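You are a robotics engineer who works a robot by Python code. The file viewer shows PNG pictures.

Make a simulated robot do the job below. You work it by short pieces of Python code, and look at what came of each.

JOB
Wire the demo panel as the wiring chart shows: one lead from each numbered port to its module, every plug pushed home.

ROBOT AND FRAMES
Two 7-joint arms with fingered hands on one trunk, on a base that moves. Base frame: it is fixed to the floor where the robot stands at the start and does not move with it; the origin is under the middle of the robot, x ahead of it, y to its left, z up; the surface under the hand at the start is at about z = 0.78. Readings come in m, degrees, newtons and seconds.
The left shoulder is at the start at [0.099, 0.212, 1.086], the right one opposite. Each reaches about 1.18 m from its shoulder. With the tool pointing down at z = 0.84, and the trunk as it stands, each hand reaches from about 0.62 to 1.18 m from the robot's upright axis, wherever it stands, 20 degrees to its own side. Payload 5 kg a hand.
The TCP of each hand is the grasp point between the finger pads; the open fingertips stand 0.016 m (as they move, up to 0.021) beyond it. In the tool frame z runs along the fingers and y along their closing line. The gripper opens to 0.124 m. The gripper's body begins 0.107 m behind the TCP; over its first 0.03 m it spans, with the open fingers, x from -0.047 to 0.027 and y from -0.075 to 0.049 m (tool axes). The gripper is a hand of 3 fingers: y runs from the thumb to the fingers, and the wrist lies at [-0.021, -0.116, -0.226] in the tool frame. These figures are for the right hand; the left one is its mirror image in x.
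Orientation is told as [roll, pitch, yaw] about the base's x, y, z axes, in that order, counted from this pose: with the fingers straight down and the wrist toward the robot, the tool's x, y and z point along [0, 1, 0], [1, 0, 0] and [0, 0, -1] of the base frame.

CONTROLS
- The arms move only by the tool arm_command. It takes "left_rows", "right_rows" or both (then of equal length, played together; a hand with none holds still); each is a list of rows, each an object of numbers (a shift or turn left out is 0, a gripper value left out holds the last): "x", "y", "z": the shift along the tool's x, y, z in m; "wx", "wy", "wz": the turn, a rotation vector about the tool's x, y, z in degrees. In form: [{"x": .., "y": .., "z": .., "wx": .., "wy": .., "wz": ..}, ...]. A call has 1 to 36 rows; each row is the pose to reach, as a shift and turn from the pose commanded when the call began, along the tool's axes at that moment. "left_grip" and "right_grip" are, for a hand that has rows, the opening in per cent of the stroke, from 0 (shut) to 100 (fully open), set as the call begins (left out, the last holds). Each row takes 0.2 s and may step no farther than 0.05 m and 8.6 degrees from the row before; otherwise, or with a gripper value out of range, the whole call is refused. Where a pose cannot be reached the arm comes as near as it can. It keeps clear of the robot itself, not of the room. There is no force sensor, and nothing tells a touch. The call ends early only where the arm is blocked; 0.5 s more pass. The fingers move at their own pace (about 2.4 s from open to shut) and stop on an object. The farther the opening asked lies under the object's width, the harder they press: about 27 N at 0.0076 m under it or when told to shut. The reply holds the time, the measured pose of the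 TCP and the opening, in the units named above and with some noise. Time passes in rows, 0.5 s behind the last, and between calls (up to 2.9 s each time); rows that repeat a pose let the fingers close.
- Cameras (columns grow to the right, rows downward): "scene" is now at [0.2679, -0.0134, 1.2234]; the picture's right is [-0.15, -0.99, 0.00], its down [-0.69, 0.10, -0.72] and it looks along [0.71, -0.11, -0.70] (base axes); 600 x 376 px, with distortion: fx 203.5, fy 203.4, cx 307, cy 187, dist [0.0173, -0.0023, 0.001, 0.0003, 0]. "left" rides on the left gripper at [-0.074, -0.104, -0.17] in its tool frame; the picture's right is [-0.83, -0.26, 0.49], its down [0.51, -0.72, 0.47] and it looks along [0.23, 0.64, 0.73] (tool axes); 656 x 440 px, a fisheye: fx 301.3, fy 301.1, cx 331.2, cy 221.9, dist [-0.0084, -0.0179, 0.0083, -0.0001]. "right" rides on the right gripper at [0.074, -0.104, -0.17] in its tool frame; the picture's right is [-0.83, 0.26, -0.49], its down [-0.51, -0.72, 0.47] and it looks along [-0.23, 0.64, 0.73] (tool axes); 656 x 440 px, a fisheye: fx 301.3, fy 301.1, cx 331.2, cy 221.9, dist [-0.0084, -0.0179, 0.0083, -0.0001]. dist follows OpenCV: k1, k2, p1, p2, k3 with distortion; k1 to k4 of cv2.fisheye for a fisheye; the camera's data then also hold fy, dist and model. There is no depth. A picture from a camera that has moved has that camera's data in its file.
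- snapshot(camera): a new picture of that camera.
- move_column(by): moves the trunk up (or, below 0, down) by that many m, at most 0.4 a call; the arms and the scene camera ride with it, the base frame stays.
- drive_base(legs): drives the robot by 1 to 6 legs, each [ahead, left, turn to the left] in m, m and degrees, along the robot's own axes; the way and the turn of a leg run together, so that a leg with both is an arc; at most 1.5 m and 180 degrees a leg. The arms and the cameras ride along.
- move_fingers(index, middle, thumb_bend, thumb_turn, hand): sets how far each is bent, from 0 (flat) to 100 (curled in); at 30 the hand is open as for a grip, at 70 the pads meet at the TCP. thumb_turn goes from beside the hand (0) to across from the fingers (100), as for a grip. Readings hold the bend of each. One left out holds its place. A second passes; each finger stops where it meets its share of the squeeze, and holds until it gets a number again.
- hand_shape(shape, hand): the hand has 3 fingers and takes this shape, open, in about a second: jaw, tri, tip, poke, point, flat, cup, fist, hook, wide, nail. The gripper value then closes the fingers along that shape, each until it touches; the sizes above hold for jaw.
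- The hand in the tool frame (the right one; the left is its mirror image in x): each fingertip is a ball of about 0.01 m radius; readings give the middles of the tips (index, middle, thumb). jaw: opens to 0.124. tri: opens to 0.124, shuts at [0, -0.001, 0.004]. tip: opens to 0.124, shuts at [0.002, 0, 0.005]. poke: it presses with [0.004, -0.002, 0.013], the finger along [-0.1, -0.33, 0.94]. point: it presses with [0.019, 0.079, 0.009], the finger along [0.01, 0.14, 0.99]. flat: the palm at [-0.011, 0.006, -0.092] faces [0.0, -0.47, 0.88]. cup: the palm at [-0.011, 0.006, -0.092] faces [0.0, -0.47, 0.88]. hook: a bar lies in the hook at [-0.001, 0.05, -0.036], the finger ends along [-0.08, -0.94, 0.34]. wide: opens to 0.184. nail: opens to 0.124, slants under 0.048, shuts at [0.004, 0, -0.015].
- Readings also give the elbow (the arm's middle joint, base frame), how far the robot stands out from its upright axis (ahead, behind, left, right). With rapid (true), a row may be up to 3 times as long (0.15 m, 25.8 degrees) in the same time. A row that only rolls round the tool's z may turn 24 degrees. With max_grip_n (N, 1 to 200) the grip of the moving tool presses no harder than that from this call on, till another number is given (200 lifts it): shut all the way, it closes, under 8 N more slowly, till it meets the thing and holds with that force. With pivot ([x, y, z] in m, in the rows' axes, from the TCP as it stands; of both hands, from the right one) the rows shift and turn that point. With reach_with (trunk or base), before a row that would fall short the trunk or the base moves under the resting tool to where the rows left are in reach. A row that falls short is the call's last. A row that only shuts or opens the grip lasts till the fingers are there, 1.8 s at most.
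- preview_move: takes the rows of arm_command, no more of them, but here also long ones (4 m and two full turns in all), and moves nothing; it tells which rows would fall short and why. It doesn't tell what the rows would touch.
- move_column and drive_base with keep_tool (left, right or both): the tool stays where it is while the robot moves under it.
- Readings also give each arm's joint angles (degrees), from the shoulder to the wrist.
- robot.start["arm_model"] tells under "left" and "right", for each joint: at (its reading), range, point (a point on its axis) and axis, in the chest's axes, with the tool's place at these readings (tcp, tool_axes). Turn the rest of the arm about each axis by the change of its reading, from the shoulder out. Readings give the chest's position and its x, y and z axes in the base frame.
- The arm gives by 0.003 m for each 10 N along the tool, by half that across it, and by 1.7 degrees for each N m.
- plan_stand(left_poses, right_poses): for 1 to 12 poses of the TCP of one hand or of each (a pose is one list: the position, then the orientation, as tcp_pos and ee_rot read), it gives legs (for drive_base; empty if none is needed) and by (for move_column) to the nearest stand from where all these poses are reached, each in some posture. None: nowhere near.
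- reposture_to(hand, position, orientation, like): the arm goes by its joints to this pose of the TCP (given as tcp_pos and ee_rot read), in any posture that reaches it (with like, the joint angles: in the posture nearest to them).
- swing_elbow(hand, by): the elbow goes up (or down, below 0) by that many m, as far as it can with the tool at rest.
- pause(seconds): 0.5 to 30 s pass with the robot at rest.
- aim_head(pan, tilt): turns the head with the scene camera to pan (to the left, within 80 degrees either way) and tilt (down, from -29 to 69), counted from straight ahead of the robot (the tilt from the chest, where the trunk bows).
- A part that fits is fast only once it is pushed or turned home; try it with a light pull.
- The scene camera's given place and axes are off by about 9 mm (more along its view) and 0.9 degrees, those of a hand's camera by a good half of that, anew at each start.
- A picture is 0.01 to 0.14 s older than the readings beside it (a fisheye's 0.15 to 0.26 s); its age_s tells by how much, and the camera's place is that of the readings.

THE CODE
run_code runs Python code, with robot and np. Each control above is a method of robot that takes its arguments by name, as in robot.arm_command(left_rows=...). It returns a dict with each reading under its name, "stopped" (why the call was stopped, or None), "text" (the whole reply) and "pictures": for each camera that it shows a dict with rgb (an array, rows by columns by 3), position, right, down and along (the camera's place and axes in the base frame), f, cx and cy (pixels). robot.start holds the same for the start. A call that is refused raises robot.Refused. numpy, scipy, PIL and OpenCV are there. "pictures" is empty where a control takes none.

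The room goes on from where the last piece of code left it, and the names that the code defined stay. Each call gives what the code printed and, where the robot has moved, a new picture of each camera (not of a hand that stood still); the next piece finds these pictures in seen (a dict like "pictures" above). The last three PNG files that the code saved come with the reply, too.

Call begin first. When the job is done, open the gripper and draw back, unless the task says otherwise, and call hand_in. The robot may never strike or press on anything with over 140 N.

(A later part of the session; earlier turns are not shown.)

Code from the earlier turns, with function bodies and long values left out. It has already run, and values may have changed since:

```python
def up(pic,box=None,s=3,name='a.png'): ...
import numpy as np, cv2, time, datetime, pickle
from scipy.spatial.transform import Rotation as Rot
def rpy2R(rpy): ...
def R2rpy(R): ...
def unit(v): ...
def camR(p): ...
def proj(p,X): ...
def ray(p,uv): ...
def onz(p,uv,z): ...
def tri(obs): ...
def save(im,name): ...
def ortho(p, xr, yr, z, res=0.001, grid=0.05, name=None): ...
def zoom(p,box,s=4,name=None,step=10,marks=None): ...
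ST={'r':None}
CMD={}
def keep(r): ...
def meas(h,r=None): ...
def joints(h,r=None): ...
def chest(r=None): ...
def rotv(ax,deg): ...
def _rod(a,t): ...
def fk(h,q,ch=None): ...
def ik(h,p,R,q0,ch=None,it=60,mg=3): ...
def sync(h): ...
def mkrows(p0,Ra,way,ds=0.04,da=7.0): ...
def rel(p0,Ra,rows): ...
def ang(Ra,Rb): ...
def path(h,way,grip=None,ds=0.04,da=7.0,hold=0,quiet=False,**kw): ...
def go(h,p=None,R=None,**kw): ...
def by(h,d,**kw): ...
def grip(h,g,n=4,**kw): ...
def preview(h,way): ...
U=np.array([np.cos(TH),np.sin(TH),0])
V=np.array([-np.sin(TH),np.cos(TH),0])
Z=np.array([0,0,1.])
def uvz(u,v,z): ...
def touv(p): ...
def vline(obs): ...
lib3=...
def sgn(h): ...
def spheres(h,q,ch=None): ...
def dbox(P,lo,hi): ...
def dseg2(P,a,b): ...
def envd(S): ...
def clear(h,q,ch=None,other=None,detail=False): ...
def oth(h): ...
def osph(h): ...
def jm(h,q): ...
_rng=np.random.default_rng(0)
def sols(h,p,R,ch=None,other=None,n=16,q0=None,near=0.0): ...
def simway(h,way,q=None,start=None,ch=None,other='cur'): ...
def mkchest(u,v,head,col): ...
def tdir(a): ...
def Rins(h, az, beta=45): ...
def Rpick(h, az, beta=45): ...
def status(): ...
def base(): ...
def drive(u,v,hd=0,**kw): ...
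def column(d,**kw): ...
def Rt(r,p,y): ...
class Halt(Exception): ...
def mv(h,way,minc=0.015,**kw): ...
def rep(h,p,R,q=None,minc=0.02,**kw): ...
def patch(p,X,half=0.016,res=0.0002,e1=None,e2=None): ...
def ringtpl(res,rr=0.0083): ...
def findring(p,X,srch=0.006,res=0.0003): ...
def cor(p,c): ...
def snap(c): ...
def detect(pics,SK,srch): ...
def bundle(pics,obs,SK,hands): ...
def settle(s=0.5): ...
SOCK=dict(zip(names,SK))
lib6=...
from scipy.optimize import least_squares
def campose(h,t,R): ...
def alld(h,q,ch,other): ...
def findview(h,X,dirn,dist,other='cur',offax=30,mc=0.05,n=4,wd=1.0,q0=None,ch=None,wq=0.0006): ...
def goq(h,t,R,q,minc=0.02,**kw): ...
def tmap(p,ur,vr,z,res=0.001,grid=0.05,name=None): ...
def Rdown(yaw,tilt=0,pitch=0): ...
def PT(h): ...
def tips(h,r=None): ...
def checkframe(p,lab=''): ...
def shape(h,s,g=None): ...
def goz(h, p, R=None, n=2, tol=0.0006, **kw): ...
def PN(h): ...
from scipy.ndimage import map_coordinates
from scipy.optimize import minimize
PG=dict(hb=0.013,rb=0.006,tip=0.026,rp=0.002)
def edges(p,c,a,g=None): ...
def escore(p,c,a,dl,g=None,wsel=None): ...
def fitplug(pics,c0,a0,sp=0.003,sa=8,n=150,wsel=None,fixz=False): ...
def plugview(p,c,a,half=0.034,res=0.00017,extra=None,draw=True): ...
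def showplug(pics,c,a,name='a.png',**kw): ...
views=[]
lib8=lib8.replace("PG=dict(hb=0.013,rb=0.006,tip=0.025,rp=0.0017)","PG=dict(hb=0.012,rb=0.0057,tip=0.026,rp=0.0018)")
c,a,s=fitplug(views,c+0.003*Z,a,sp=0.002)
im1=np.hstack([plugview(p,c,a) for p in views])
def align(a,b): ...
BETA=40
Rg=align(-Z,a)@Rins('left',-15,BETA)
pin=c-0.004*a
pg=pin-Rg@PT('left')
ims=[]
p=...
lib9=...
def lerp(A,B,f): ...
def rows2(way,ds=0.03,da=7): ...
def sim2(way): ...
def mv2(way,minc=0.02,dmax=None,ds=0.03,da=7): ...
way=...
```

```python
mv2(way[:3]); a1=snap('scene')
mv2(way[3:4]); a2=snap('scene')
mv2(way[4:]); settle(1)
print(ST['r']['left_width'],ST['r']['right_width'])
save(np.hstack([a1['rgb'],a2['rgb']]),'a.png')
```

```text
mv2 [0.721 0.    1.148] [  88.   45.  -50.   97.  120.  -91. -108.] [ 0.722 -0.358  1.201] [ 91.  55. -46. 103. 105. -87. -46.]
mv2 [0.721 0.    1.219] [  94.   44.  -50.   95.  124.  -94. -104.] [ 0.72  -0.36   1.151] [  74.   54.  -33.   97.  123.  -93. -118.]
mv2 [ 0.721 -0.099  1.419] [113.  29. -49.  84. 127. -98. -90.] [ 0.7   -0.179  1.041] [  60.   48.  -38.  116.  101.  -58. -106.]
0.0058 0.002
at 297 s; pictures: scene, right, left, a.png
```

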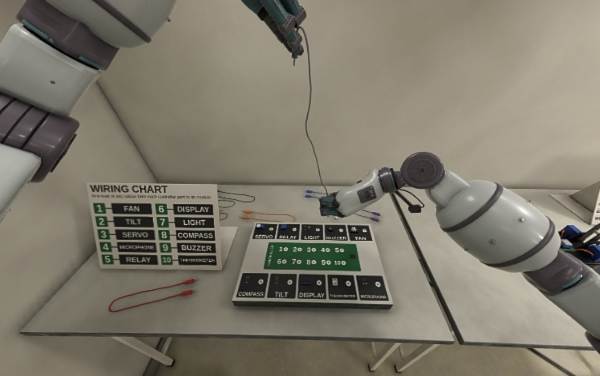

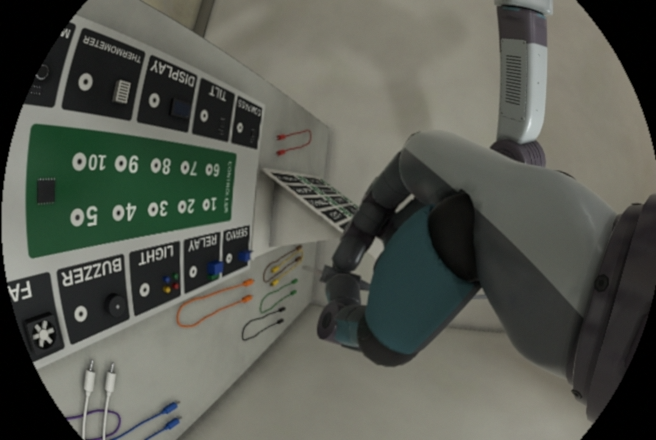

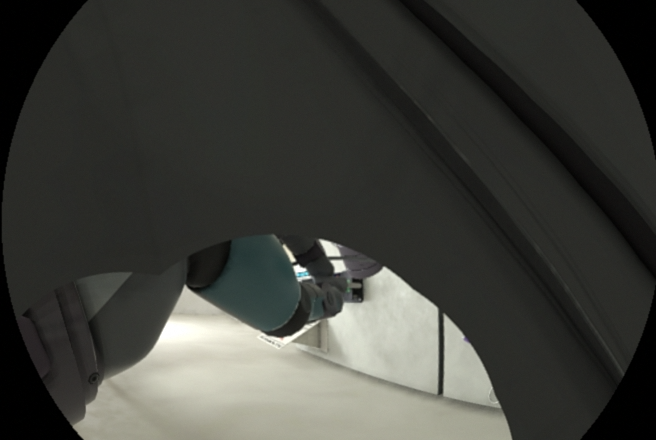

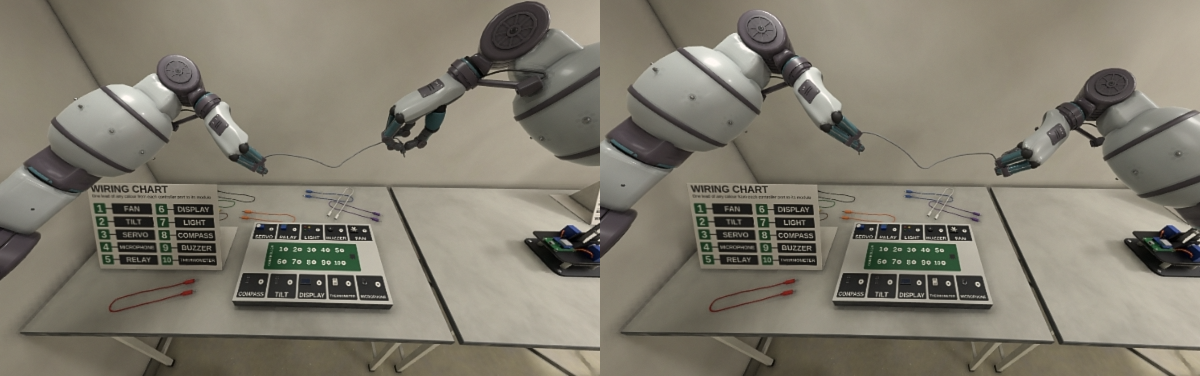

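```python
def camself(S): return float((np.linalg.norm(S[4:7,:3]-S[14,:3],axis=1)-S[4:7,3]).min()-0.012)
lib3=lib3.replace("    if other is not None: o['other']","    o['camself']=np.ones(len(S)); o['camself'][14]=camself(S)+0.02\n    if other is not None: o['other']")
lib3+="\ndef camself(S): return float((np.linalg.norm(S[4:7,:3]-S[14,:3],axis=1)-S[4:7,3]).min()-0.012)\n"
lib3=lib3.replace("ZT=0.775","ZT=0.78")
open('lib3.py','w').write(lib3); exec(lib3)
lib6=lib6.replace("    d=np.minimum(d,ds)\n","    ds[14]=min(ds[14],camself(S)+0.04)\n    d=np.minimum(d,ds)\n"); open('lib6.py','w').write(lib6); exec(lib6)
print(camself(spheres('left',joints('left'))),camself(spheres('left',[94,44,-50,95,124,-94,-104])))
for q7 in (-140,-120,-100,-80,-60,-40,-20): print(q7,[round(camself(spheres('left',[94,44,-50,95,124,q6,q7])),3) for q6 in (-60,-70,-80,-90,-100)])
mv('left',(CMD['left'][0],Rins('left',-60,58)),minc=-0.05); print(camself(spheres('left',joints('left'))))
mv('right',(uvz(0.72,-0.14,1.01),Rins('right',40,55)))
grip('right',35,n=4,max_grip_n=200)
by('right',-0.07*tdir(40)+0.03*Z,ds=0.015)
t0=time.time(); shape('right','tip',35); settle(25); print(time.time()-t0)
```

```text
-0.03341857317384721 -0.012539254429466132
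-140 [0.049, 0.043, 0.037, 0.031, 0.026]
-120 [0.035, 0.027, 0.019, 0.011, 0.005]
-100 [0.025, 0.014, 0.004, -0.012, -0.025]
-80 [0.02, 0.009, -0.008, -0.026, -0.042]
-60 [0.023, 0.012, -0.001, -0.017, -0.031]
-40 [0.032, 0.023, 0.015, 0.007, -0.002]
-20 [0.045, 0.039, 0.032, 0.026, 0.021]
left [ 0.6717 -0.2764  1.4198] [58.3, -0.1, -164.5] err [ 0.2  1.9 -0.2] 0.3 w 0.0057 q [101.1, 34.8, -39.7, 94.8, 125.9, -82.1, -102.1]
0.002305676716964352
right [ 0.6629 -0.3157  1.0105] [-54.8, -0.1, 115.8] err [1.4 1.3 0.5] 0.5 w 0.0022 q [61.4, 42.9, -42.3, 111.8, 96.6, -56.9, -106.7]
right [ 0.6621 -0.3162  1.0095] [-54.8, 0.0, 115.8] err [ 0.6  0.8 -0.5] 0.4 w 0.0422 q [61.3, 43.0, -42.3, 111.9, 96.5, -56.9, -106.7]
right [ 0.5968 -0.3452  1.0383] [-54.8, 0.0, 115.7] err [-1.4  1.8 -1.7] 0.4 w 0.0421 q [57.2, 51.2, -37.4, 120.7, 100.4, -56.3, -105.0]
45.854164123535156
at 332 s; pictures: scene, right, left
```

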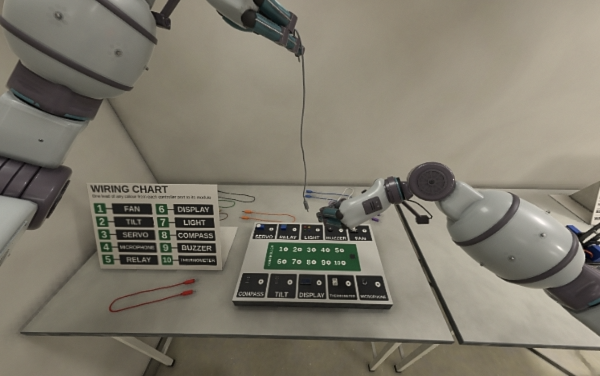

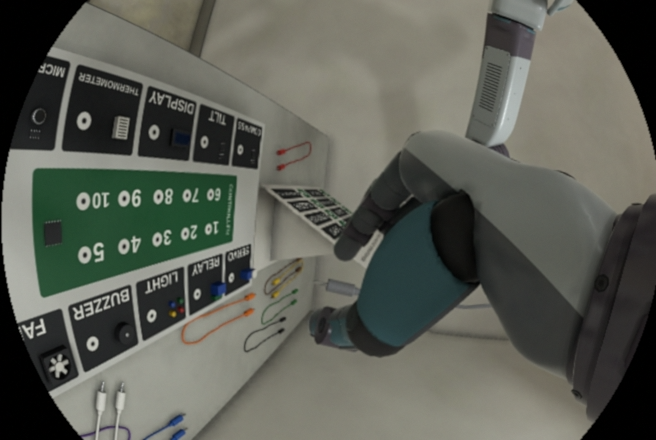

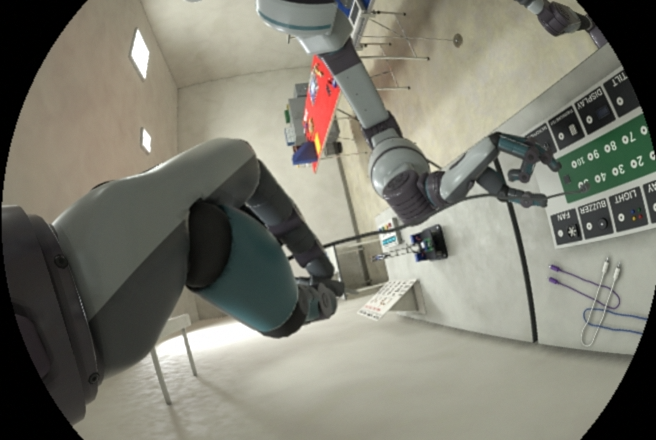

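```python
pL=snap('left'); ps=snap('scene'); pR=snap('right')
print(ST['r']['left_fingertips'],ST['r']['left_width'])
save(np.hstack([zoom(pL,(280,230,380,330),5),zoom(ps,(270,15,320,65),10),zoom(pR,(290,240,390,340),5)]),'a.png')
```

```text
[[-0.0028, 0.0123, 0.0049], [0.0128, -0.0025, -0.0709], [0.0038, -0.0127, 0.0032]] 0.0055
at 332 s; pictures: a.png
```

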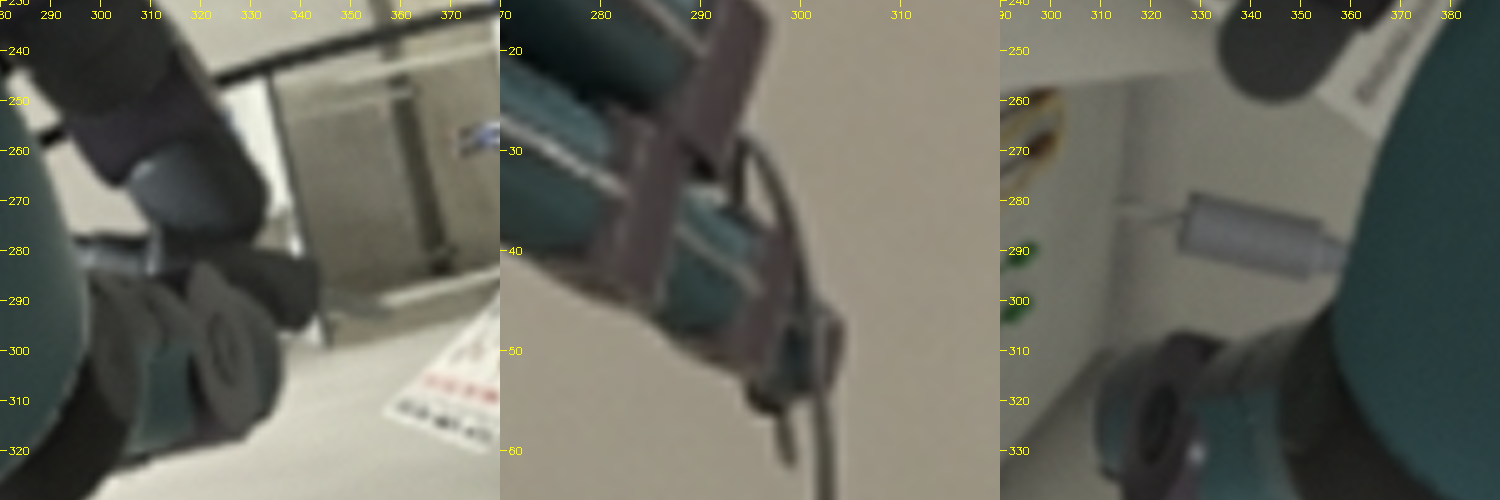

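```python
lib10=r'''
def align(a,b):
    ax=np.cross(a,b); s=np.linalg.norm(ax)
    return np.eye(3) if s<1e-9 else Rot.from_rotvec(ax/s*np.arctan2(s,a@b)).as_matrix()
def settle(s=0.5): return keep(robot.pause(seconds=s))
def airlook(h,X,sp=0.004,azs=(50,-5)):
    views=[]
    for az in azs:
        az*=sgn(h); mv(h,(X+0.068*Z-0.055*tdir(az),Rins(h,az,42)),hold=1,quiet=True,minc=0.0); settle(); views.append(snap(h))
    c,a,s=fitplug(views,X,-Z,sp=sp,n=300); print('hang',touv(c).round(4),touv(a).round(3),round(s,2))
    return c,a,views
'''
open('lib10.py','w').write(lib10); exec(lib10)
X,e=tri([(pR,(340,287.5)),(ps,(306,205))]); print(touv(X),e,touv(tips('left')[[0,2]].mean(0)))
c,a,views=airlook('right',X)
showplug(views,c,a)
```

```text
[ 0.69354019 -0.11495872  1.02400877] [array([-2. , -2.9]), array([ 0.2, -1.1])] [ 0.7223395  -0.10131067  1.41809009]
hang [ 0.6954 -0.1195  1.0248] [-0.11  -0.218 -0.97 ] 4.36
at 337 s; pictures: scene, right, a.png
```

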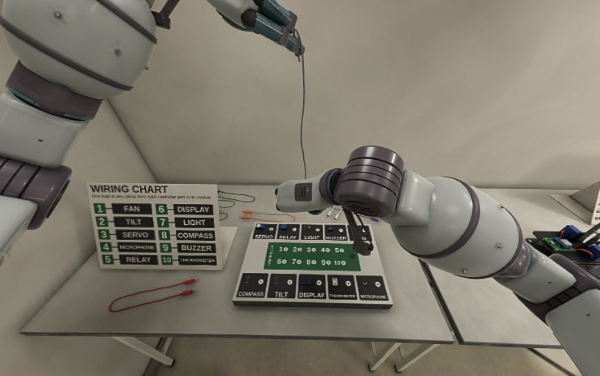

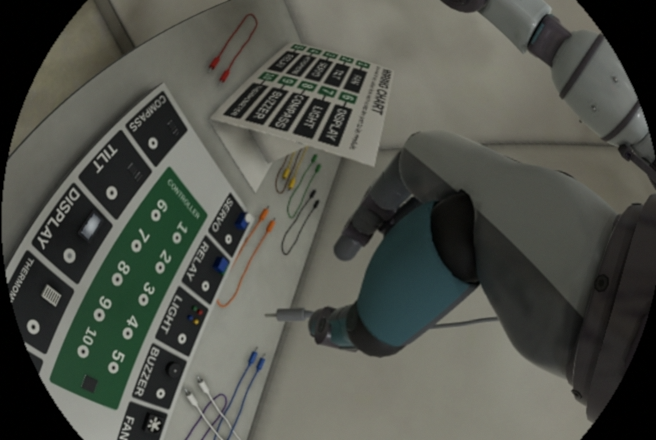

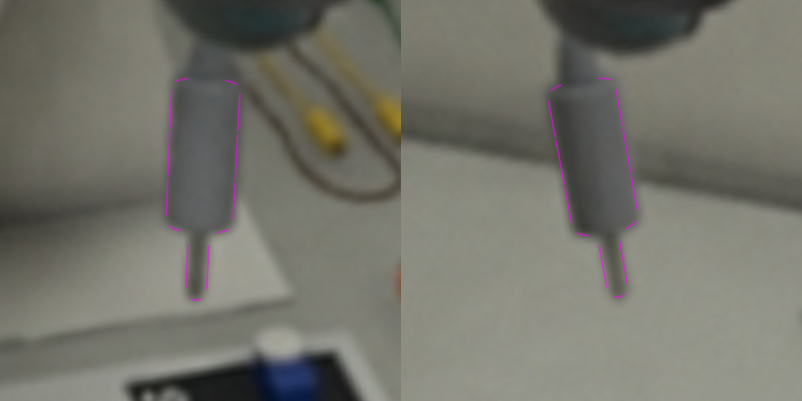

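```python
lib10+=r'''
HELD={}
def airgrab(h,c,a,az=15,beta=40,back=0.005,F=200):
    az*=sgn(h); Rg=align(-Z,a)@Rins(h,az,beta); pg=c-back*a-Rg@PT(h)
    mv(h,[(pg-0.045*tdir(az)+0.012*Z,Rg)],grip=25,quiet=True,minc=0.0,max_grip_n=200)
    e=goz(h,pg,ds=0.01); p0=snap(h); t,R=meas(h)
    grip(h,0,n=4,max_grip_n=8,quiet=True); grip(h,0,n=2,max_grip_n=F,quiet=True); p1=snap(h)
    HELD[h]=(R.T@(c-t),R.T@a)
    print('grab',h,e.round(1),ST['r'][h+'_width'],ST['r'][h+'_fingertips'][::2])
    return np.hstack([plugview(p0,c,a),plugview(p1,c,a)])
def held(h):
    t,R=meas(h); return t+R@HELD[h][0],R@HELD[h][1]
'''
open('lib10.py','w').write(lib10); exec(lib10)
save(airgrab('right',c,a),'a.png')
```

```text
grab right [-0.5 -0.8 -0.3] 0.0083 [[0.0039, 0.0113, 0.0057], [-0.0008, -0.0143, 0.0027]]
at 344 s; pictures: scene, right, a.png
```

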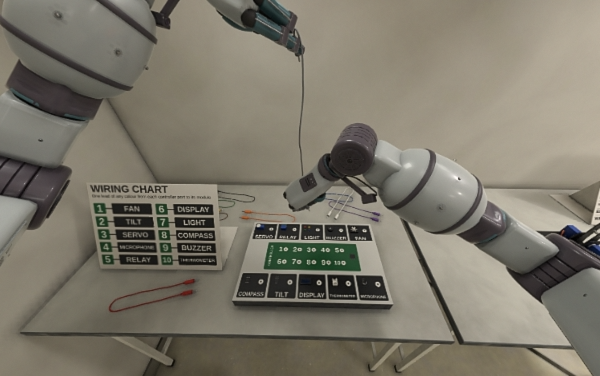

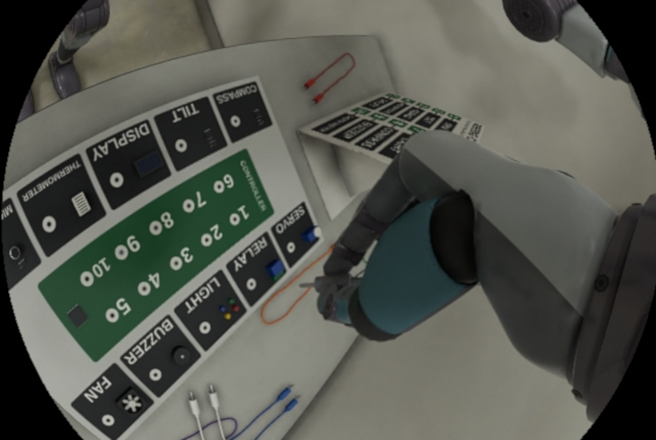

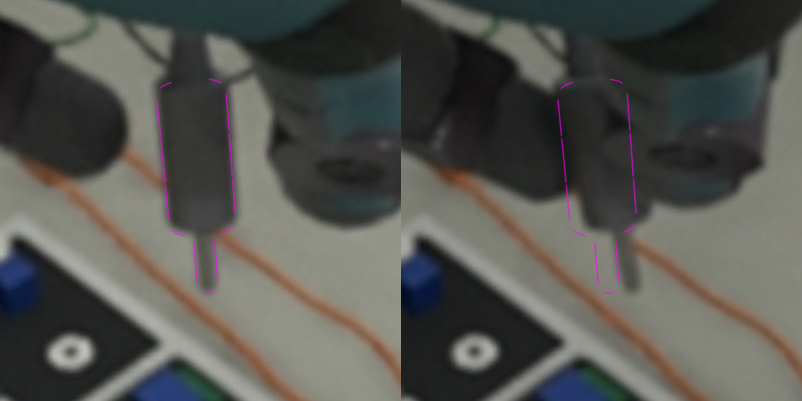

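```python
lib11=r'''
def refit(p,near=None,verbose=False):
    Xs=[];uv=[]
    for n,X in SOCK.items():
        if n in USED: continue
        Y,s=findring(p,X,0.005)
        if s>0.87: Xs.append(X); uv.append(proj(p,Y))
    if len(Xs)<2: print('refit: few rings',len(Xs)); return p
    Xs=np.array(Xs); uv=np.array(uv); q={k:v for k,v in p.items() if k!='raw'}
    w=np.ones(len(Xs)) if near is None else 1/(1+np.linalg.norm(Xs-near,axis=1)/0.12)
    sg=np.r_[[0.0008]*3,[0.003]*3]
    f=lambda x: np.r_[((proj(cor(q,x*sg),Xs)-uv)*w[:,None]/0.15).ravel(),x]
    o=least_squares(f,np.zeros(6),loss='soft_l1'); r=cor(q,o.x*sg)
    if verbose: print('refit',len(Xs),(o.x*sg*1000)[:3].round(1),np.degrees(o.x*sg)[3:].round(2),'rms',(proj(r,Xs)-uv).std().round(2))
    return r
def inspose(h,S,height,az,c_t=None,a_t=None):
    # tool pose that puts the held pin's tip `height` above S, pin straight down, fingers leaning to az
    c_t=HELD[h][0] if c_t is None else c_t; a_t=HELD[h][1] if a_t is None else a_t
    R=Rins(h,az,40); R=align(R@a_t,-Z)@R
    return S+height*Z-R@(c_t+PG['tip']*a_t),R
def circ(S,r): t=np.linspace(0,2*np.pi,25)[:,None]; return S+r*(np.cos(t)*U+np.sin(t)*V)
'''
USED=set()
open('lib11.py','w').write(lib11); exec(lib11)
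S=SOCK['3']; tR,RR=inspose('right',S,0.02,15)
qR,e=ik('right',tR,RR,joints('right')); print(qR.round(),e,clear('right',qR,detail=True))
q0=np.array([75,40,-50,110,70,-60,-60.])
tL,RL,qL=findview('left',S+0.02*Z,tdir(-60)-0.5*Z,0.19,other=spheres('right',qR),offax=35,mc=0.035,q0=q0,wq=0.002)
print(touv(tL),touv(RL.T).round(2))
way=[dict(left=(uvz(0.76,0.02,1.22),Rins('left',-30,50)),right=(uvz(0.76,-0.2,1.05),RR)),
     dict(left=(tL+0.08*U+0.08*Z,RL),right=(tR+0.08*U+0.08*Z,RR)),
     dict(left=(tL,RL),right=(tR,RR))]
for i in range(1,4): print(sim2(way[:i]))
```

```text
[ 57.  46. -55. 118.  62. -46. -63.] 7.707886833263767e-05 {'panel': (0.099, 'palm'), 'camself': (0.057, 'cam')}
view left cost 0.005 dist 0.190 dir [ 0.44 -0.77 -0.46] incam [ 0.56 -0.01  0.83] clear 0.038 [ 47.  37. -42. 110.  70. -20. -64.]
[ 0.76747511 -0.12356736  0.93292892] [[ 0.68  0.39  0.62]
 [-0.02 -0.84  0.54]
 [ 0.73 -0.38 -0.57]]
{'clear': 0.024, 'what': 'left camself:cam row 0', 'ikerr': 0.0, 'jm': {'left': 35, 'right': 25}, 'dmax': 0.362, 'ql': [85.0, 54.0, -44.0, 109.0, 108.0, -64.0, -90.0], 'qr': [71.0, 46.0, -45.0, 114.0, 80.0, -60.0, -67.0]}
{'clear': 0.024, 'what': 'left camself:cam row 0', 'ikerr': 0.0001, 'jm': {'left': 34, 'right': 25}, 'dmax': 0.362, 'ql': [64.0, 39.0, -51.0, 103.0, 76.0, -20.0, -58.0], 'qr': [65.0, 41.0, -50.0, 111.0, 70.0, -54.0, -67.0]}
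{'clear': 0.024, 'what': 'left camself:cam row 0', 'ikerr': 0.0001, 'jm': {'left': 34, 'right': 25}, 'dmax': 0.362, 'ql': [52.0, 42.0, -50.0, 110.0, 67.0, -14.0, -56.0], 'qr': [55.0, 45.0, -53.0, 118.0, 61.0, -48.0, -64.0]}
at 344 s; pictures: none, as the robot has not moved
```

```python
mv2(way,dmax=0.40); settle()
pR=refit(snap('right'),S,True); pL=refit(snap('left'),S,True)
c0,a0=held('right')
c,a,s=fitplug([pR,pL],c0,a0,sp=0.002,n=300); print(touv(c+PG['tip']*a-S).round(4),touv(a).round(3),s)
showplug([pR,pL],c,a,half=0.045,res=0.0002,extra=[circ(S,0.0085),[S,S+0.02*Z]])
```

```text
mv2 [ 0.77  -0.123  0.932] [ 52.  41. -50. 110.  67. -14. -56.] [ 0.676 -0.147  0.873] [ 54.  45. -52. 118.  62. -48. -64.]
refit 15 [0.7 0.3 1.2] [-0.01  0.01  0.04] rms 0.09
refit 13 [ 0.7 -0.4 -0.6] [ 0.01 -0.02 -0.01] rms 0.13
[ 0.0047 -0.0009  0.0168] [ 0.183 -0.012 -0.983] 2.74965655955175
at 349 s; pictures: scene, right, left, a.png
```

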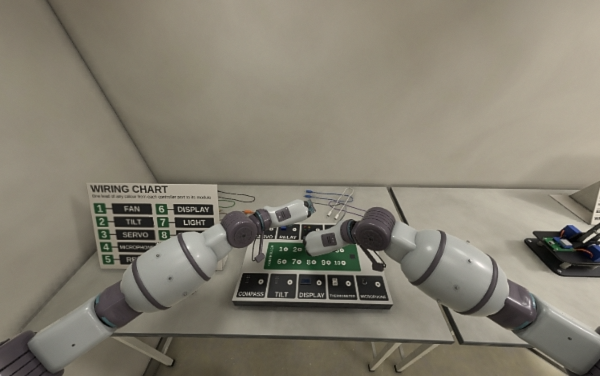

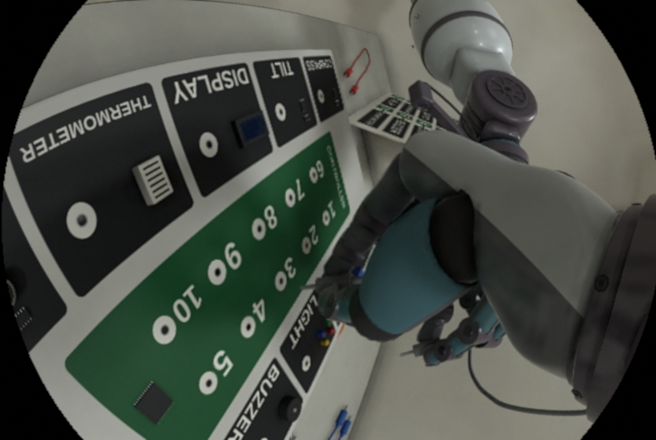

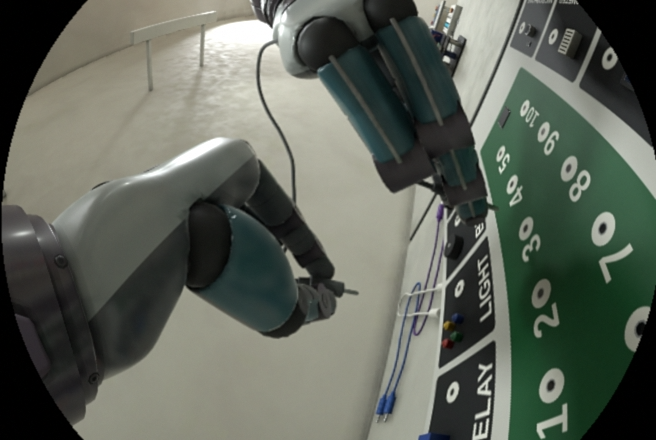

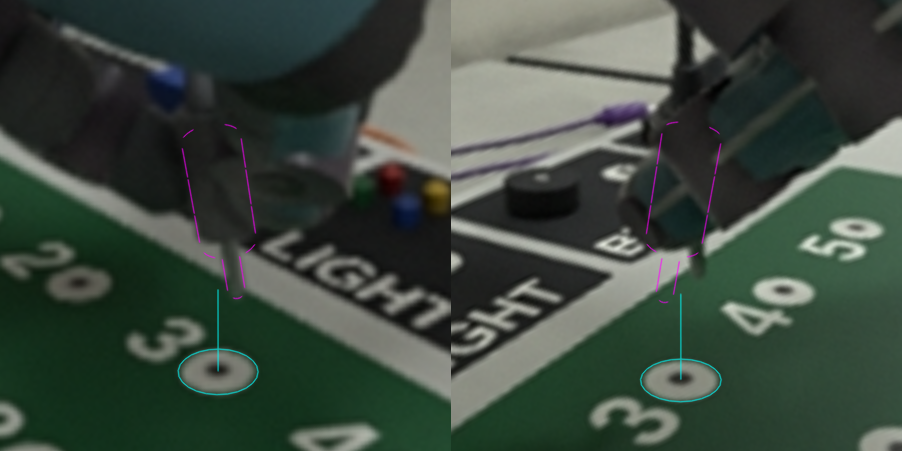

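```python
lib12=r'''
WSEL=np.array([0,0,0,0,.35,.35,2,2,.6,.6,0,0,2.])
def pinch(h): return tips(h)[[0,2]].mean(0)
def fitheld(pics,h,a0=None,L0=0.031,n=500,sa=10,t0=None,st=0.003):
    P0=pinch(h); t,R=meas(h); a0=held(h)[1] if a0 is None else a0
    e1=unit(np.cross(R[:,1],a0)); e2=np.cross(a0,e1)
    def un(x):
        a=unit(a0+np.radians(sa)*(x[0]*e1+0.7*x[1]*e2)); q=P0+0.0018*x[2]*e1+0.001*x[3]*e2
        return q+(L0+0.0025*x[4]-PG['tip'])*a,a
    def f(x,dl):
        c,a=un(x); r=-sum(escore(p,c,a,dl,None,WSEL) for p in pics)+0.03*(x[:2]@x[:2])+0.15*(x[2:]@x[2:])
        if t0 is not None: r+=0.3*np.sum(((c+PG['tip']*a-t0)/st)**2)
        return r
    X=np.vstack([np.zeros(5),_rng.normal(size=(n,5))*np.array([1,1,.3,.3,.7])]); v=[f(x,1.6) for x in X]; best=None
    for i in np.argsort(v)[:4]:
        x=X[i]
        for dl,s_ in ((1.6,.3),(0.9,.2)):
            o=minimize(f,x,args=(dl,),method='Nelder-Mead',options=dict(initial_simplex=np.vstack([x,x+s_*np.eye(5)]),xatol=0.01,fatol=0.003,maxfev=250)); x=o.x
        if best is None or o.fun<best.fun: best=o
    c,a=un(best.x); return c,a,-best.fun/len(pics),best.x
def setheld(h,c,a):
    t,R=meas(h); HELD[h]=(R.T@(c-t),R.T@a)
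def pinview(p,c,a,S=None,half=0.026,res=0.00013):
    v=unit(c-p['position']); e2=unit(-Z+(Z@v)*v); e1=np.cross(e2,v); cc=c+0.02*a
    im=patch(p,cc,half,res,e1,e2); im=(255*(im/255.)**0.75).astype(np.uint8); o=im.copy(); n0=round(half/res)
    def px(P):
        d=P-p['position']; Q=p['position']+d*(((cc-p['position'])@v)/(d@v))[...,None]-cc
        return np.stack([Q@e1/res+n0,Q@e2/res+n0],-1)
    E=edges(p,c,a)[0]
    for i in (4,5,6,7,8,9,12): cv2.polylines(o,[np.round(px(E[i])*16).astype(np.int32)],False,(255,0,255),1,cv2.LINE_AA,4)
    if S is not None:
        for e in (circ(S,0.0085),np.array([S,S+0.003*Z])): cv2.polylines(o,[np.round(px(e)*16).astype(np.int32)],False,(0,255,255),1,cv2.LINE_AA,4)
    PV.append(lambda x,y: proj(p,cc+(x-n0)*res*e1+(y-n0)*res*e2))
    return cv2.addWeighted(im,0.35,o,0.65,0)
PV=[]
'''
open('lib12.py','w').write(lib12); exec(lib12)
c,a,s,x=fitheld([pR,pL],'right'); print(touv(c+PG['tip']*a-S).round(4),touv(a).round(3),s,x.round(2)); print(meas('right')[1].T@a, HELD['right'][1])
save(np.hstack([pinview(p,c,a,S) for p in (pR,pL)]),'a.png')
```

```text
[ 0.0041 -0.007   0.0202] [ 0.181 -0.131 -0.975] 2.5593730300496 [-0.84 -1.45  0.38 -0.04  0.09]
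[ 0.51333619 -0.17214178  0.8407456 ] [6.39287875e-01 4.56147172e-04 7.68967363e-01]
at 349 s; pictures: a.png
```

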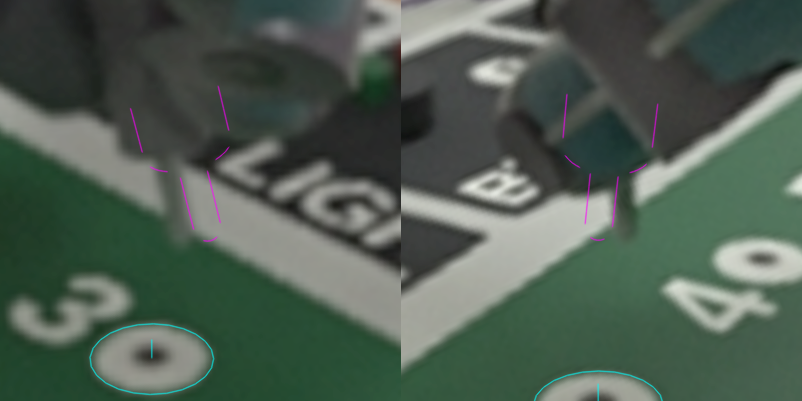

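```python
X,e=tri([(pR,PV[-2](180,232)),(pL,PV[-1](225,228))]); print('manual',touv(X-S).round(4),e, touv(unit(X-pinch('right'))).round(3),np.linalg.norm(X-pinch('right')))
lib12=lib12.replace("r=-sum(escore(p,c,a,dl,None,WSEL) for p in pics)","r=-sum(escore(p,c,a,dl,None,WSEL)+pinscore(p,c,a,dl) for p in pics)").replace("WSEL=np.array([0,0,0,0,.35,.35,2,2,.6,.6,0,0,2.])","WSEL=np.array([0,0,0,0,.3,.3,.3,.3,.4,.4,0,0,1.])")
lib12+=r'''
def pinscore(p,c,a,dl):
    key='_f%.1f'%dl
    if key not in p: p[key]=cv2.GaussianBlur(np.sqrt(p['rgb'].astype(np.float32)),(0,0),0.5*dl)
    v=unit(c-p['position']); n=unit(np.cross(a,v)); px=np.linalg.norm(c-p['position'])/p['f']
    s=PG['tip']+np.array([-.009,-.0075,-.006,-.0045,-.003,-.0017,.002,.0035])
    off=np.array([-1,0,0,1])*(PG['rp']+1.1*dl*px)+np.array([0,-1,1,0])*max(0.0002,PG['rp']-1.1*dl*px)
    q=proj(p,c+s[:,None,None]*a+off[None,:,None]*n).reshape(-1,2)
    I=np.stack([map_coordinates(p[key][...,k],[q[:,1],q[:,0]],order=1,mode='nearest') for k in range(3)],-1).reshape(len(s),4,3)
    l=np.tanh(np.linalg.norm(I[:,0]-I[:,1],axis=1)/3); r=np.tanh(np.linalg.norm(I[:,3]-I[:,2],axis=1)/3)
    g=np.sqrt(l*r); m=I[:6,1:3].mean(1); sat=np.linalg.norm(m-m.mean(1,keepdims=True),axis=1).mean()
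    return float(4*g[:6].mean()-1.0*g[6:].mean()-0.7*max(0,sat-0.7))
'''
open('lib12.py','w').write(lib12); exec(lib12)
c,a,s,x=fitheld([pR,pL],'right'); print(touv(c+PG['tip']*a-S).round(4),touv(a).round(3),s,x.round(2)); print(meas('right')[1].T@a, HELD['right'][1])
save(np.hstack([pinview(p,c,a,S) for p in (pR,pL)]),'a.png')
```

```text
manual [-0.0007 -0.0063  0.0228] [array([0., 0.]), array([ 0.1, -0. ])] [ 0.008 -0.13  -0.992] 0.02804260578219539
[-0.0007 -0.0059  0.0208] [ 0.018 -0.123 -0.992] 3.5259002355204685 [ 0.07 -1.    0.1   0.46 -0.38]
[ 0.64390747 -0.12126439  0.7554324 ] [6.39287875e-01 4.56147172e-04 7.68967363e-01]
at 349 s; pictures: a.png
```

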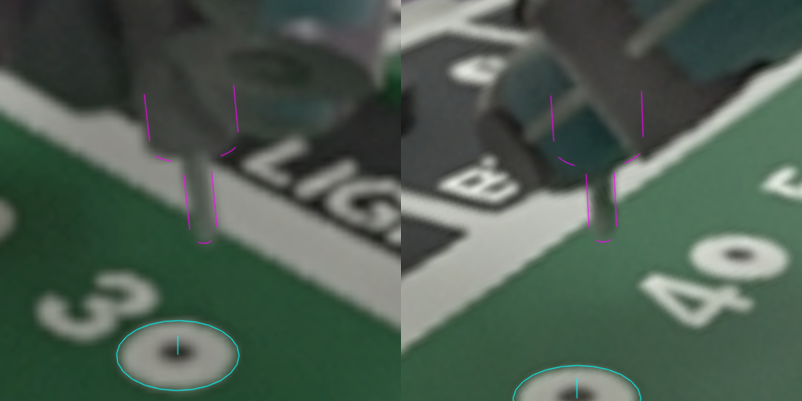

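```python
def correct(h,S,c,a,height,ga=1.0):
    # shift and turn the command so that the measured pin comes `height` above S, upright
    t,R=meas(h); tip=c+PG['tip']*a
    Q=Rot.from_rotvec(Rot.from_matrix(align(a,-Z)).as_rotvec()*ga).as_matrix()
    tn=S+height*Z+Q@(t-tip)
    setheld(h,c,a)
    return go(h,CMD[h][0]+(tn-t),Q@CMD[h][1],hold=1,ds=0.01,da=4,quiet=True)
def look(h,S,obs=True,**kw):
    settle(); ps_=[refit(snap(h),S)]+([refit(snap(oth(h)),S)] if obs else [])
    c0,a0=held(h)
    c,a,s,x=fitheld(ps_,h,**kw); tip=c+PG['tip']*a
    print('pin',(touv(tip-S)*1000).round(1),'axis',touv(a).round(3),'s %.1f'%s,x.round(1),'vs expected',(touv(tip-c0-PG['tip']*a0)*1000).round(1))
    return c,a,ps_
correct('right',S,c,a,0.005)
c,a,pp=look('right',S)
save(np.hstack([pinview(p,c,a,S) for p in pp]),'a.png')
```

```text
pin [-6.3  1.3 -0.3] axis [-0.145  0.04  -0.989] s 2.1 [0.8 0.7 0.2 0.2 2.1] vs expected [-5.5  1.2 -5.9]
at 350 s; pictures: scene, right, a.png
```

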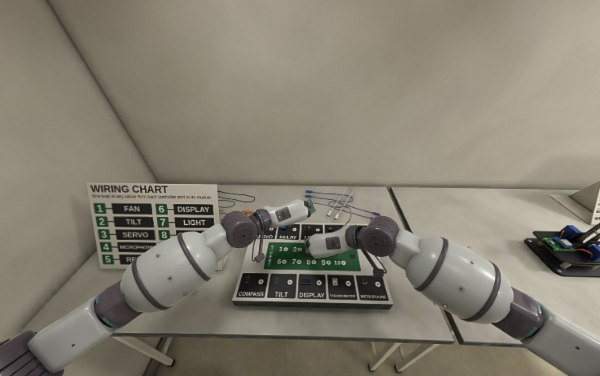

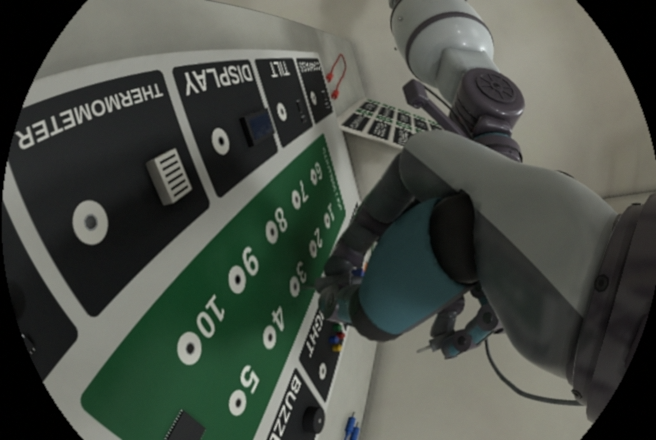

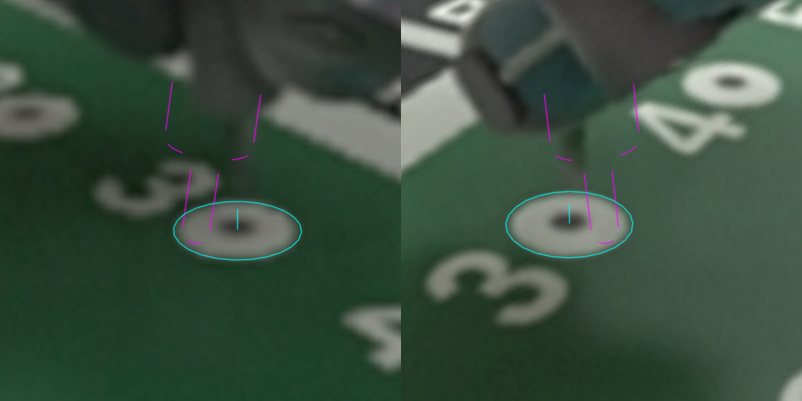

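```python
lib13=r'''
def repose(p,f,t):
    Q=camR(t)@camR(f).T; o=dict(p); o['position']=t['position']+Q@(p['position']-f['position'])
    o['right'],o['down'],o['along']=(Q@camR(p)).T; return o
HC={}
def setcam(h,p,c,a): R=camR(p); HC[h]=(R.T@(c-p['position']),R.T@a)
def fromcam(h,p): R=camR(p); return p['position']+R@HC[h][0],R@HC[h][1]
def pair(h,S,obs=True):
    settle(); return [refit(snap(h),S)]+([refit(snap(oth(h)),S)] if obs else [])
def joint(h,S,pairs,**kw):
    ref=pairs[-1][0]; pics=[repose(p,pr[0],ref) for pr in pairs for p in pr]
    c,a,s,x=fitheld(pics,h,n=250,**kw); setcam(h,ref,c,a); setheld(h,c,a)
    print('pin',(touv(c+PG['tip']*a-S)*1000).round(1),'axis',touv(a).round(3),'s %.1f'%s,x.round(1),'a_tool',HELD[h][1].round(2))
    return c,a,pics
def where(h,S,p):
    c,a=fromcam(h,p); print('pin',(touv(c+PG['tip']*a-S)*1000).round(1),'axis',touv(a).round(3)); return c,a
'''
open('lib13.py','w').write(lib13); exec(lib13)
old=pp
by('right',[0,0,0.03],hold=1,quiet=True); p35=pair('right',S)
c,a,pics=joint('right',S,[[pR,pL],old,p35])
save(np.hstack([pinview(p,c,a,half=0.016) for p in pics]),'a.png')
```

```text
pin [ 0.3 -0.7 34.7] axis [ 0.022 -0.076 -0.997] s 2.6 [ 0.  -0.6  0.1 -0.1 -0.5] a_tool [ 0.64 -0.2   0.74]
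at 353 s; pictures: scene, right, a.png
```

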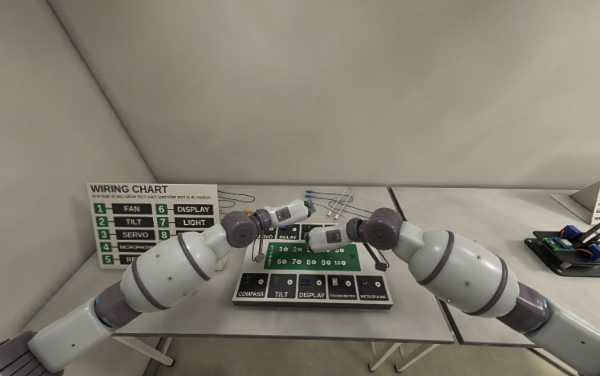

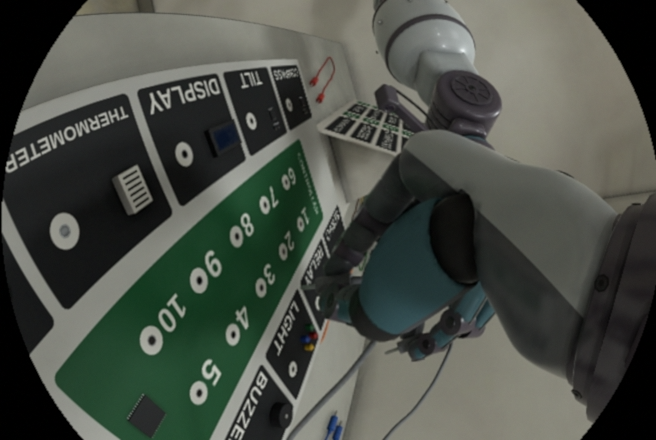

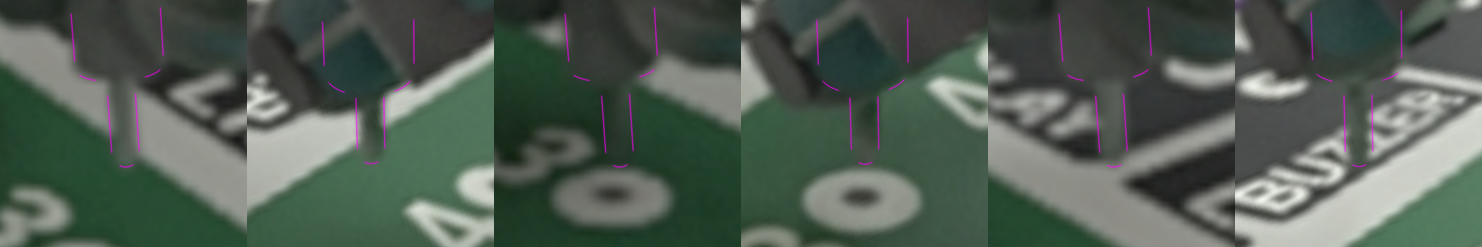

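```python
correct('right',S,c,a,0.006)
for ht in (0.0025,0.0015):
    pr=pair('right',S,False); c,a=where('right',S,pr[0]); correct('right',S,c,a,ht,ga=0)
pr=pair('right',S); c,a=where('right',S,pr[0])
ims=[np.vstack([pinview(p,c,a,half=0.018) for p in pr])]
e0=meas('right')[0]-CMD['right'][0]
for dz in (0.005,0.005,0.005):
    by('right',[0,0,-dz],ds=0.0025,hold=1,quiet=True); pr=pair('right',S); c,a=where('right',S,pr[0])
    print('  lag',(touv(meas('right')[0]-CMD['right'][0]-e0)*1000).round(1),ST['r']['right_fingertips'][::2])
    ims.append(np.vstack([pinview(p,c,a,half=0.018) for p in pr]))
save(np.hstack(ims),'a.png')
```

```text
pin [1.1 0.3 6.3] axis [-0.004  0.001 -1.   ]
pin [0.1 0.2 2.4] axis [-0.004  0.001 -1.   ]
pin [0.2 0.3 1.3] axis [-0.004  0.001 -1.   ]
pin [ 0.1 -0.3 -3. ] axis [-0.005  0.002 -1.   ]
  lag [0.6 0.5 2.4] [[0.003, 0.011, 0.0042], [-0.0014, -0.0149, 0.0026]]
pin [-0.4 -0.  -7.3] axis [-0.004  0.002 -1.   ]
  lag [0.7 0.1 2.3] [[0.003, 0.011, 0.0042], [-0.0028, -0.0141, 0.0022]]
pin [ -0.8   0.2 -10.2] axis [-0.002  0.003 -1.   ]
  lag [-0.9  0.2  4.1] [[0.003, 0.011, 0.0042], [-0.0028, -0.0141, 0.0022]]
at 360 s; pictures: scene, right, a.png
```

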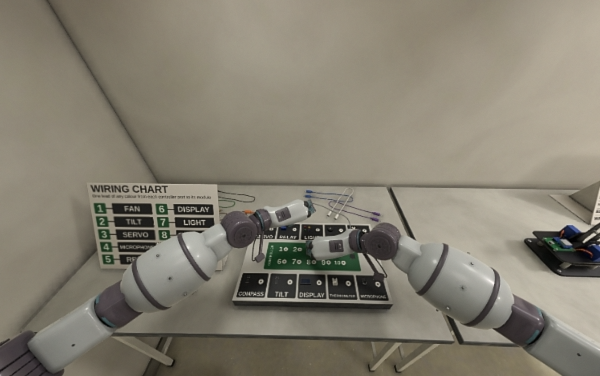

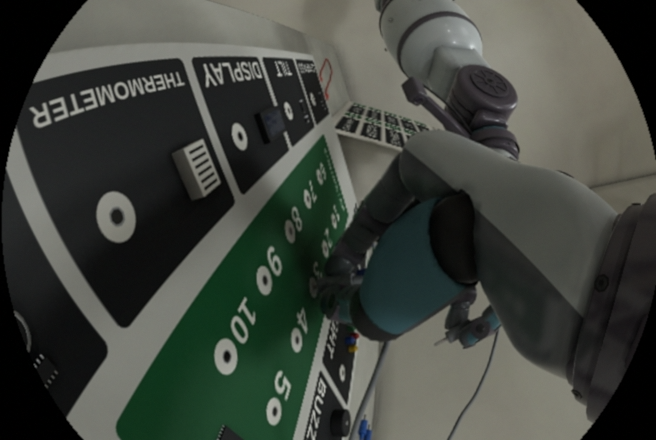

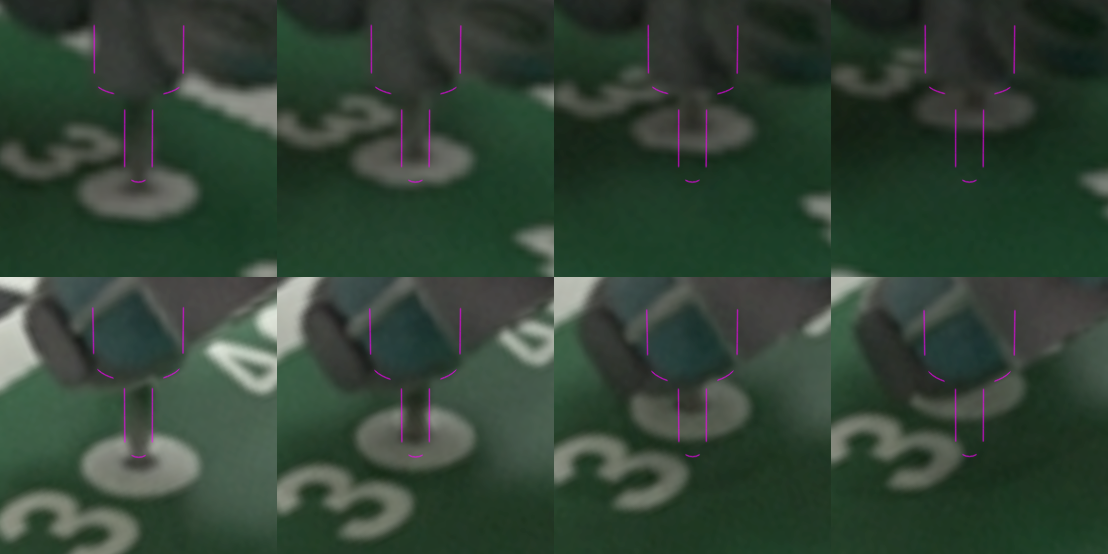

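```python
ims=[]
for dz in (0.003,0.003,0.003):
    by('right',[0,0,-dz],ds=0.0015,hold=1,quiet=True); pr=pair('right',S); c,a=where('right',S,pr[0])
    print('  lag',(touv(meas('right')[0]-CMD['right'][0]-e0)*1000).round(1),ST['r']['right_fingertips'][::2],ST['r']['right_width'])
    ims.append(np.vstack([pinview(p,c,a,half=0.018) for p in pr]))
save(np.hstack(ims),'a.png')
```

```text
pin [ -0.8  -0.  -12.4] axis [-0.001  0.005 -1.   ]
  lag [-0.6 -0.2  4.9] [[0.003, 0.011, 0.0042], [-0.0013, -0.0138, 0.002]] 0.0073
pin [ -0.7   0.3 -14.9] axis [ 0.     0.005 -1.   ]
  lag [-1.4  0.3  6.3] [[0.003, 0.011, 0.0042], [-0.0013, -0.0138, 0.002]] 0.0073
pin [ -0.6   0.3 -15.4] axis [ 0.002  0.007 -1.   ]
  lag [-2.   0.   7.8] [[0.003, 0.011, 0.0042], [-0.0032, -0.0139, 0.002]] 0.0072
at 364 s; pictures: scene, right, a.png
```

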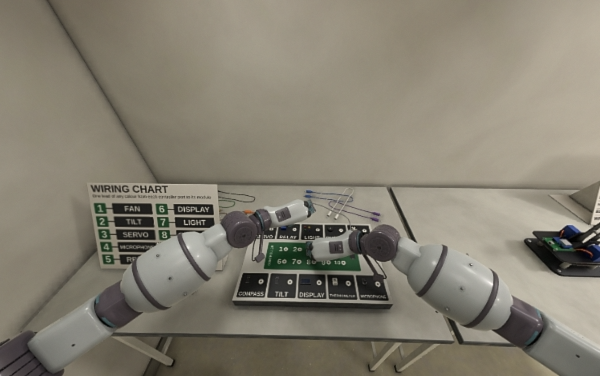

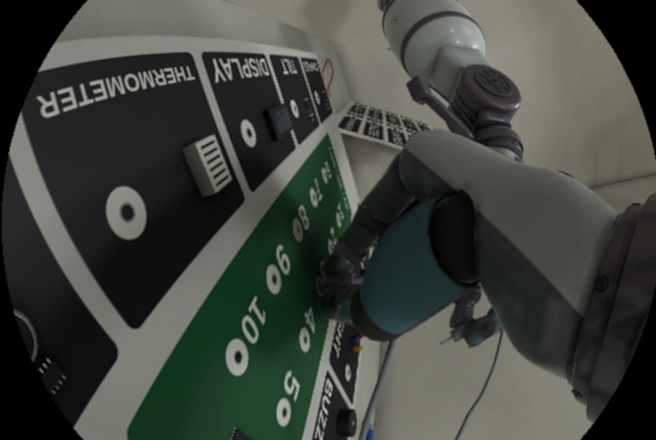

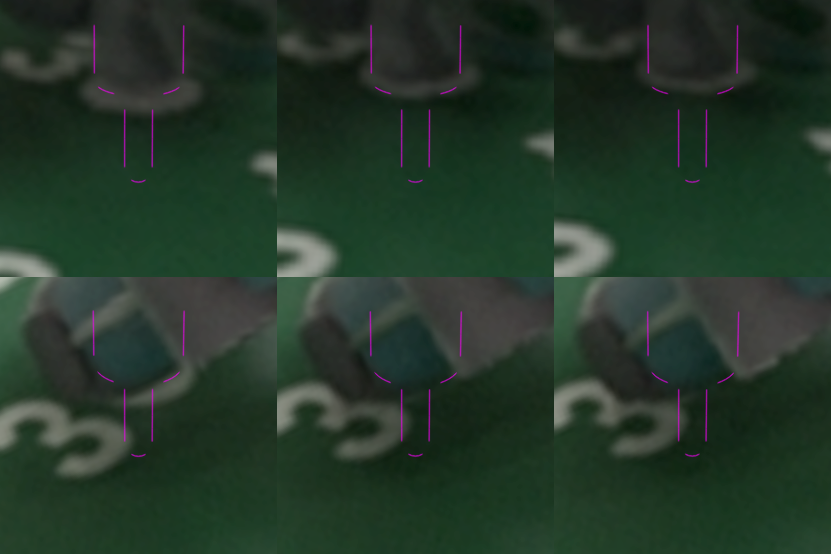

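```python
by('right',[0,0,0.0055],hold=1,quiet=True)
grip('right',20,n=3,quiet=True)
by('right',-0.025*tdir(15)+0.015*Z,ds=0.008,quiet=True)
by('right',-0.02*tdir(15)+0.04*Z,ds=0.015,quiet=True)
USED.add('3')
pr=pair('right',S)
WS=np.array([1,1,1,1,1,1,0,0,1,1,1,1,0.])
c,a,s=fitplug(pr,S+0.012*Z,-Z,sp=0.001,sa=3,wsel=WS); print((touv(c-S)*1000).round(1),touv(a).round(3),s)
showplug(pr,S+0.012*Z,-Z,half=0.03,res=0.00012,extra=[circ(S,0.0085)])
```

```text
[-0.   0.2 12.8] [ 0.004  0.017 -1.   ] 3.0676620420079805
at 370 s; pictures: scene, right, a.png
```

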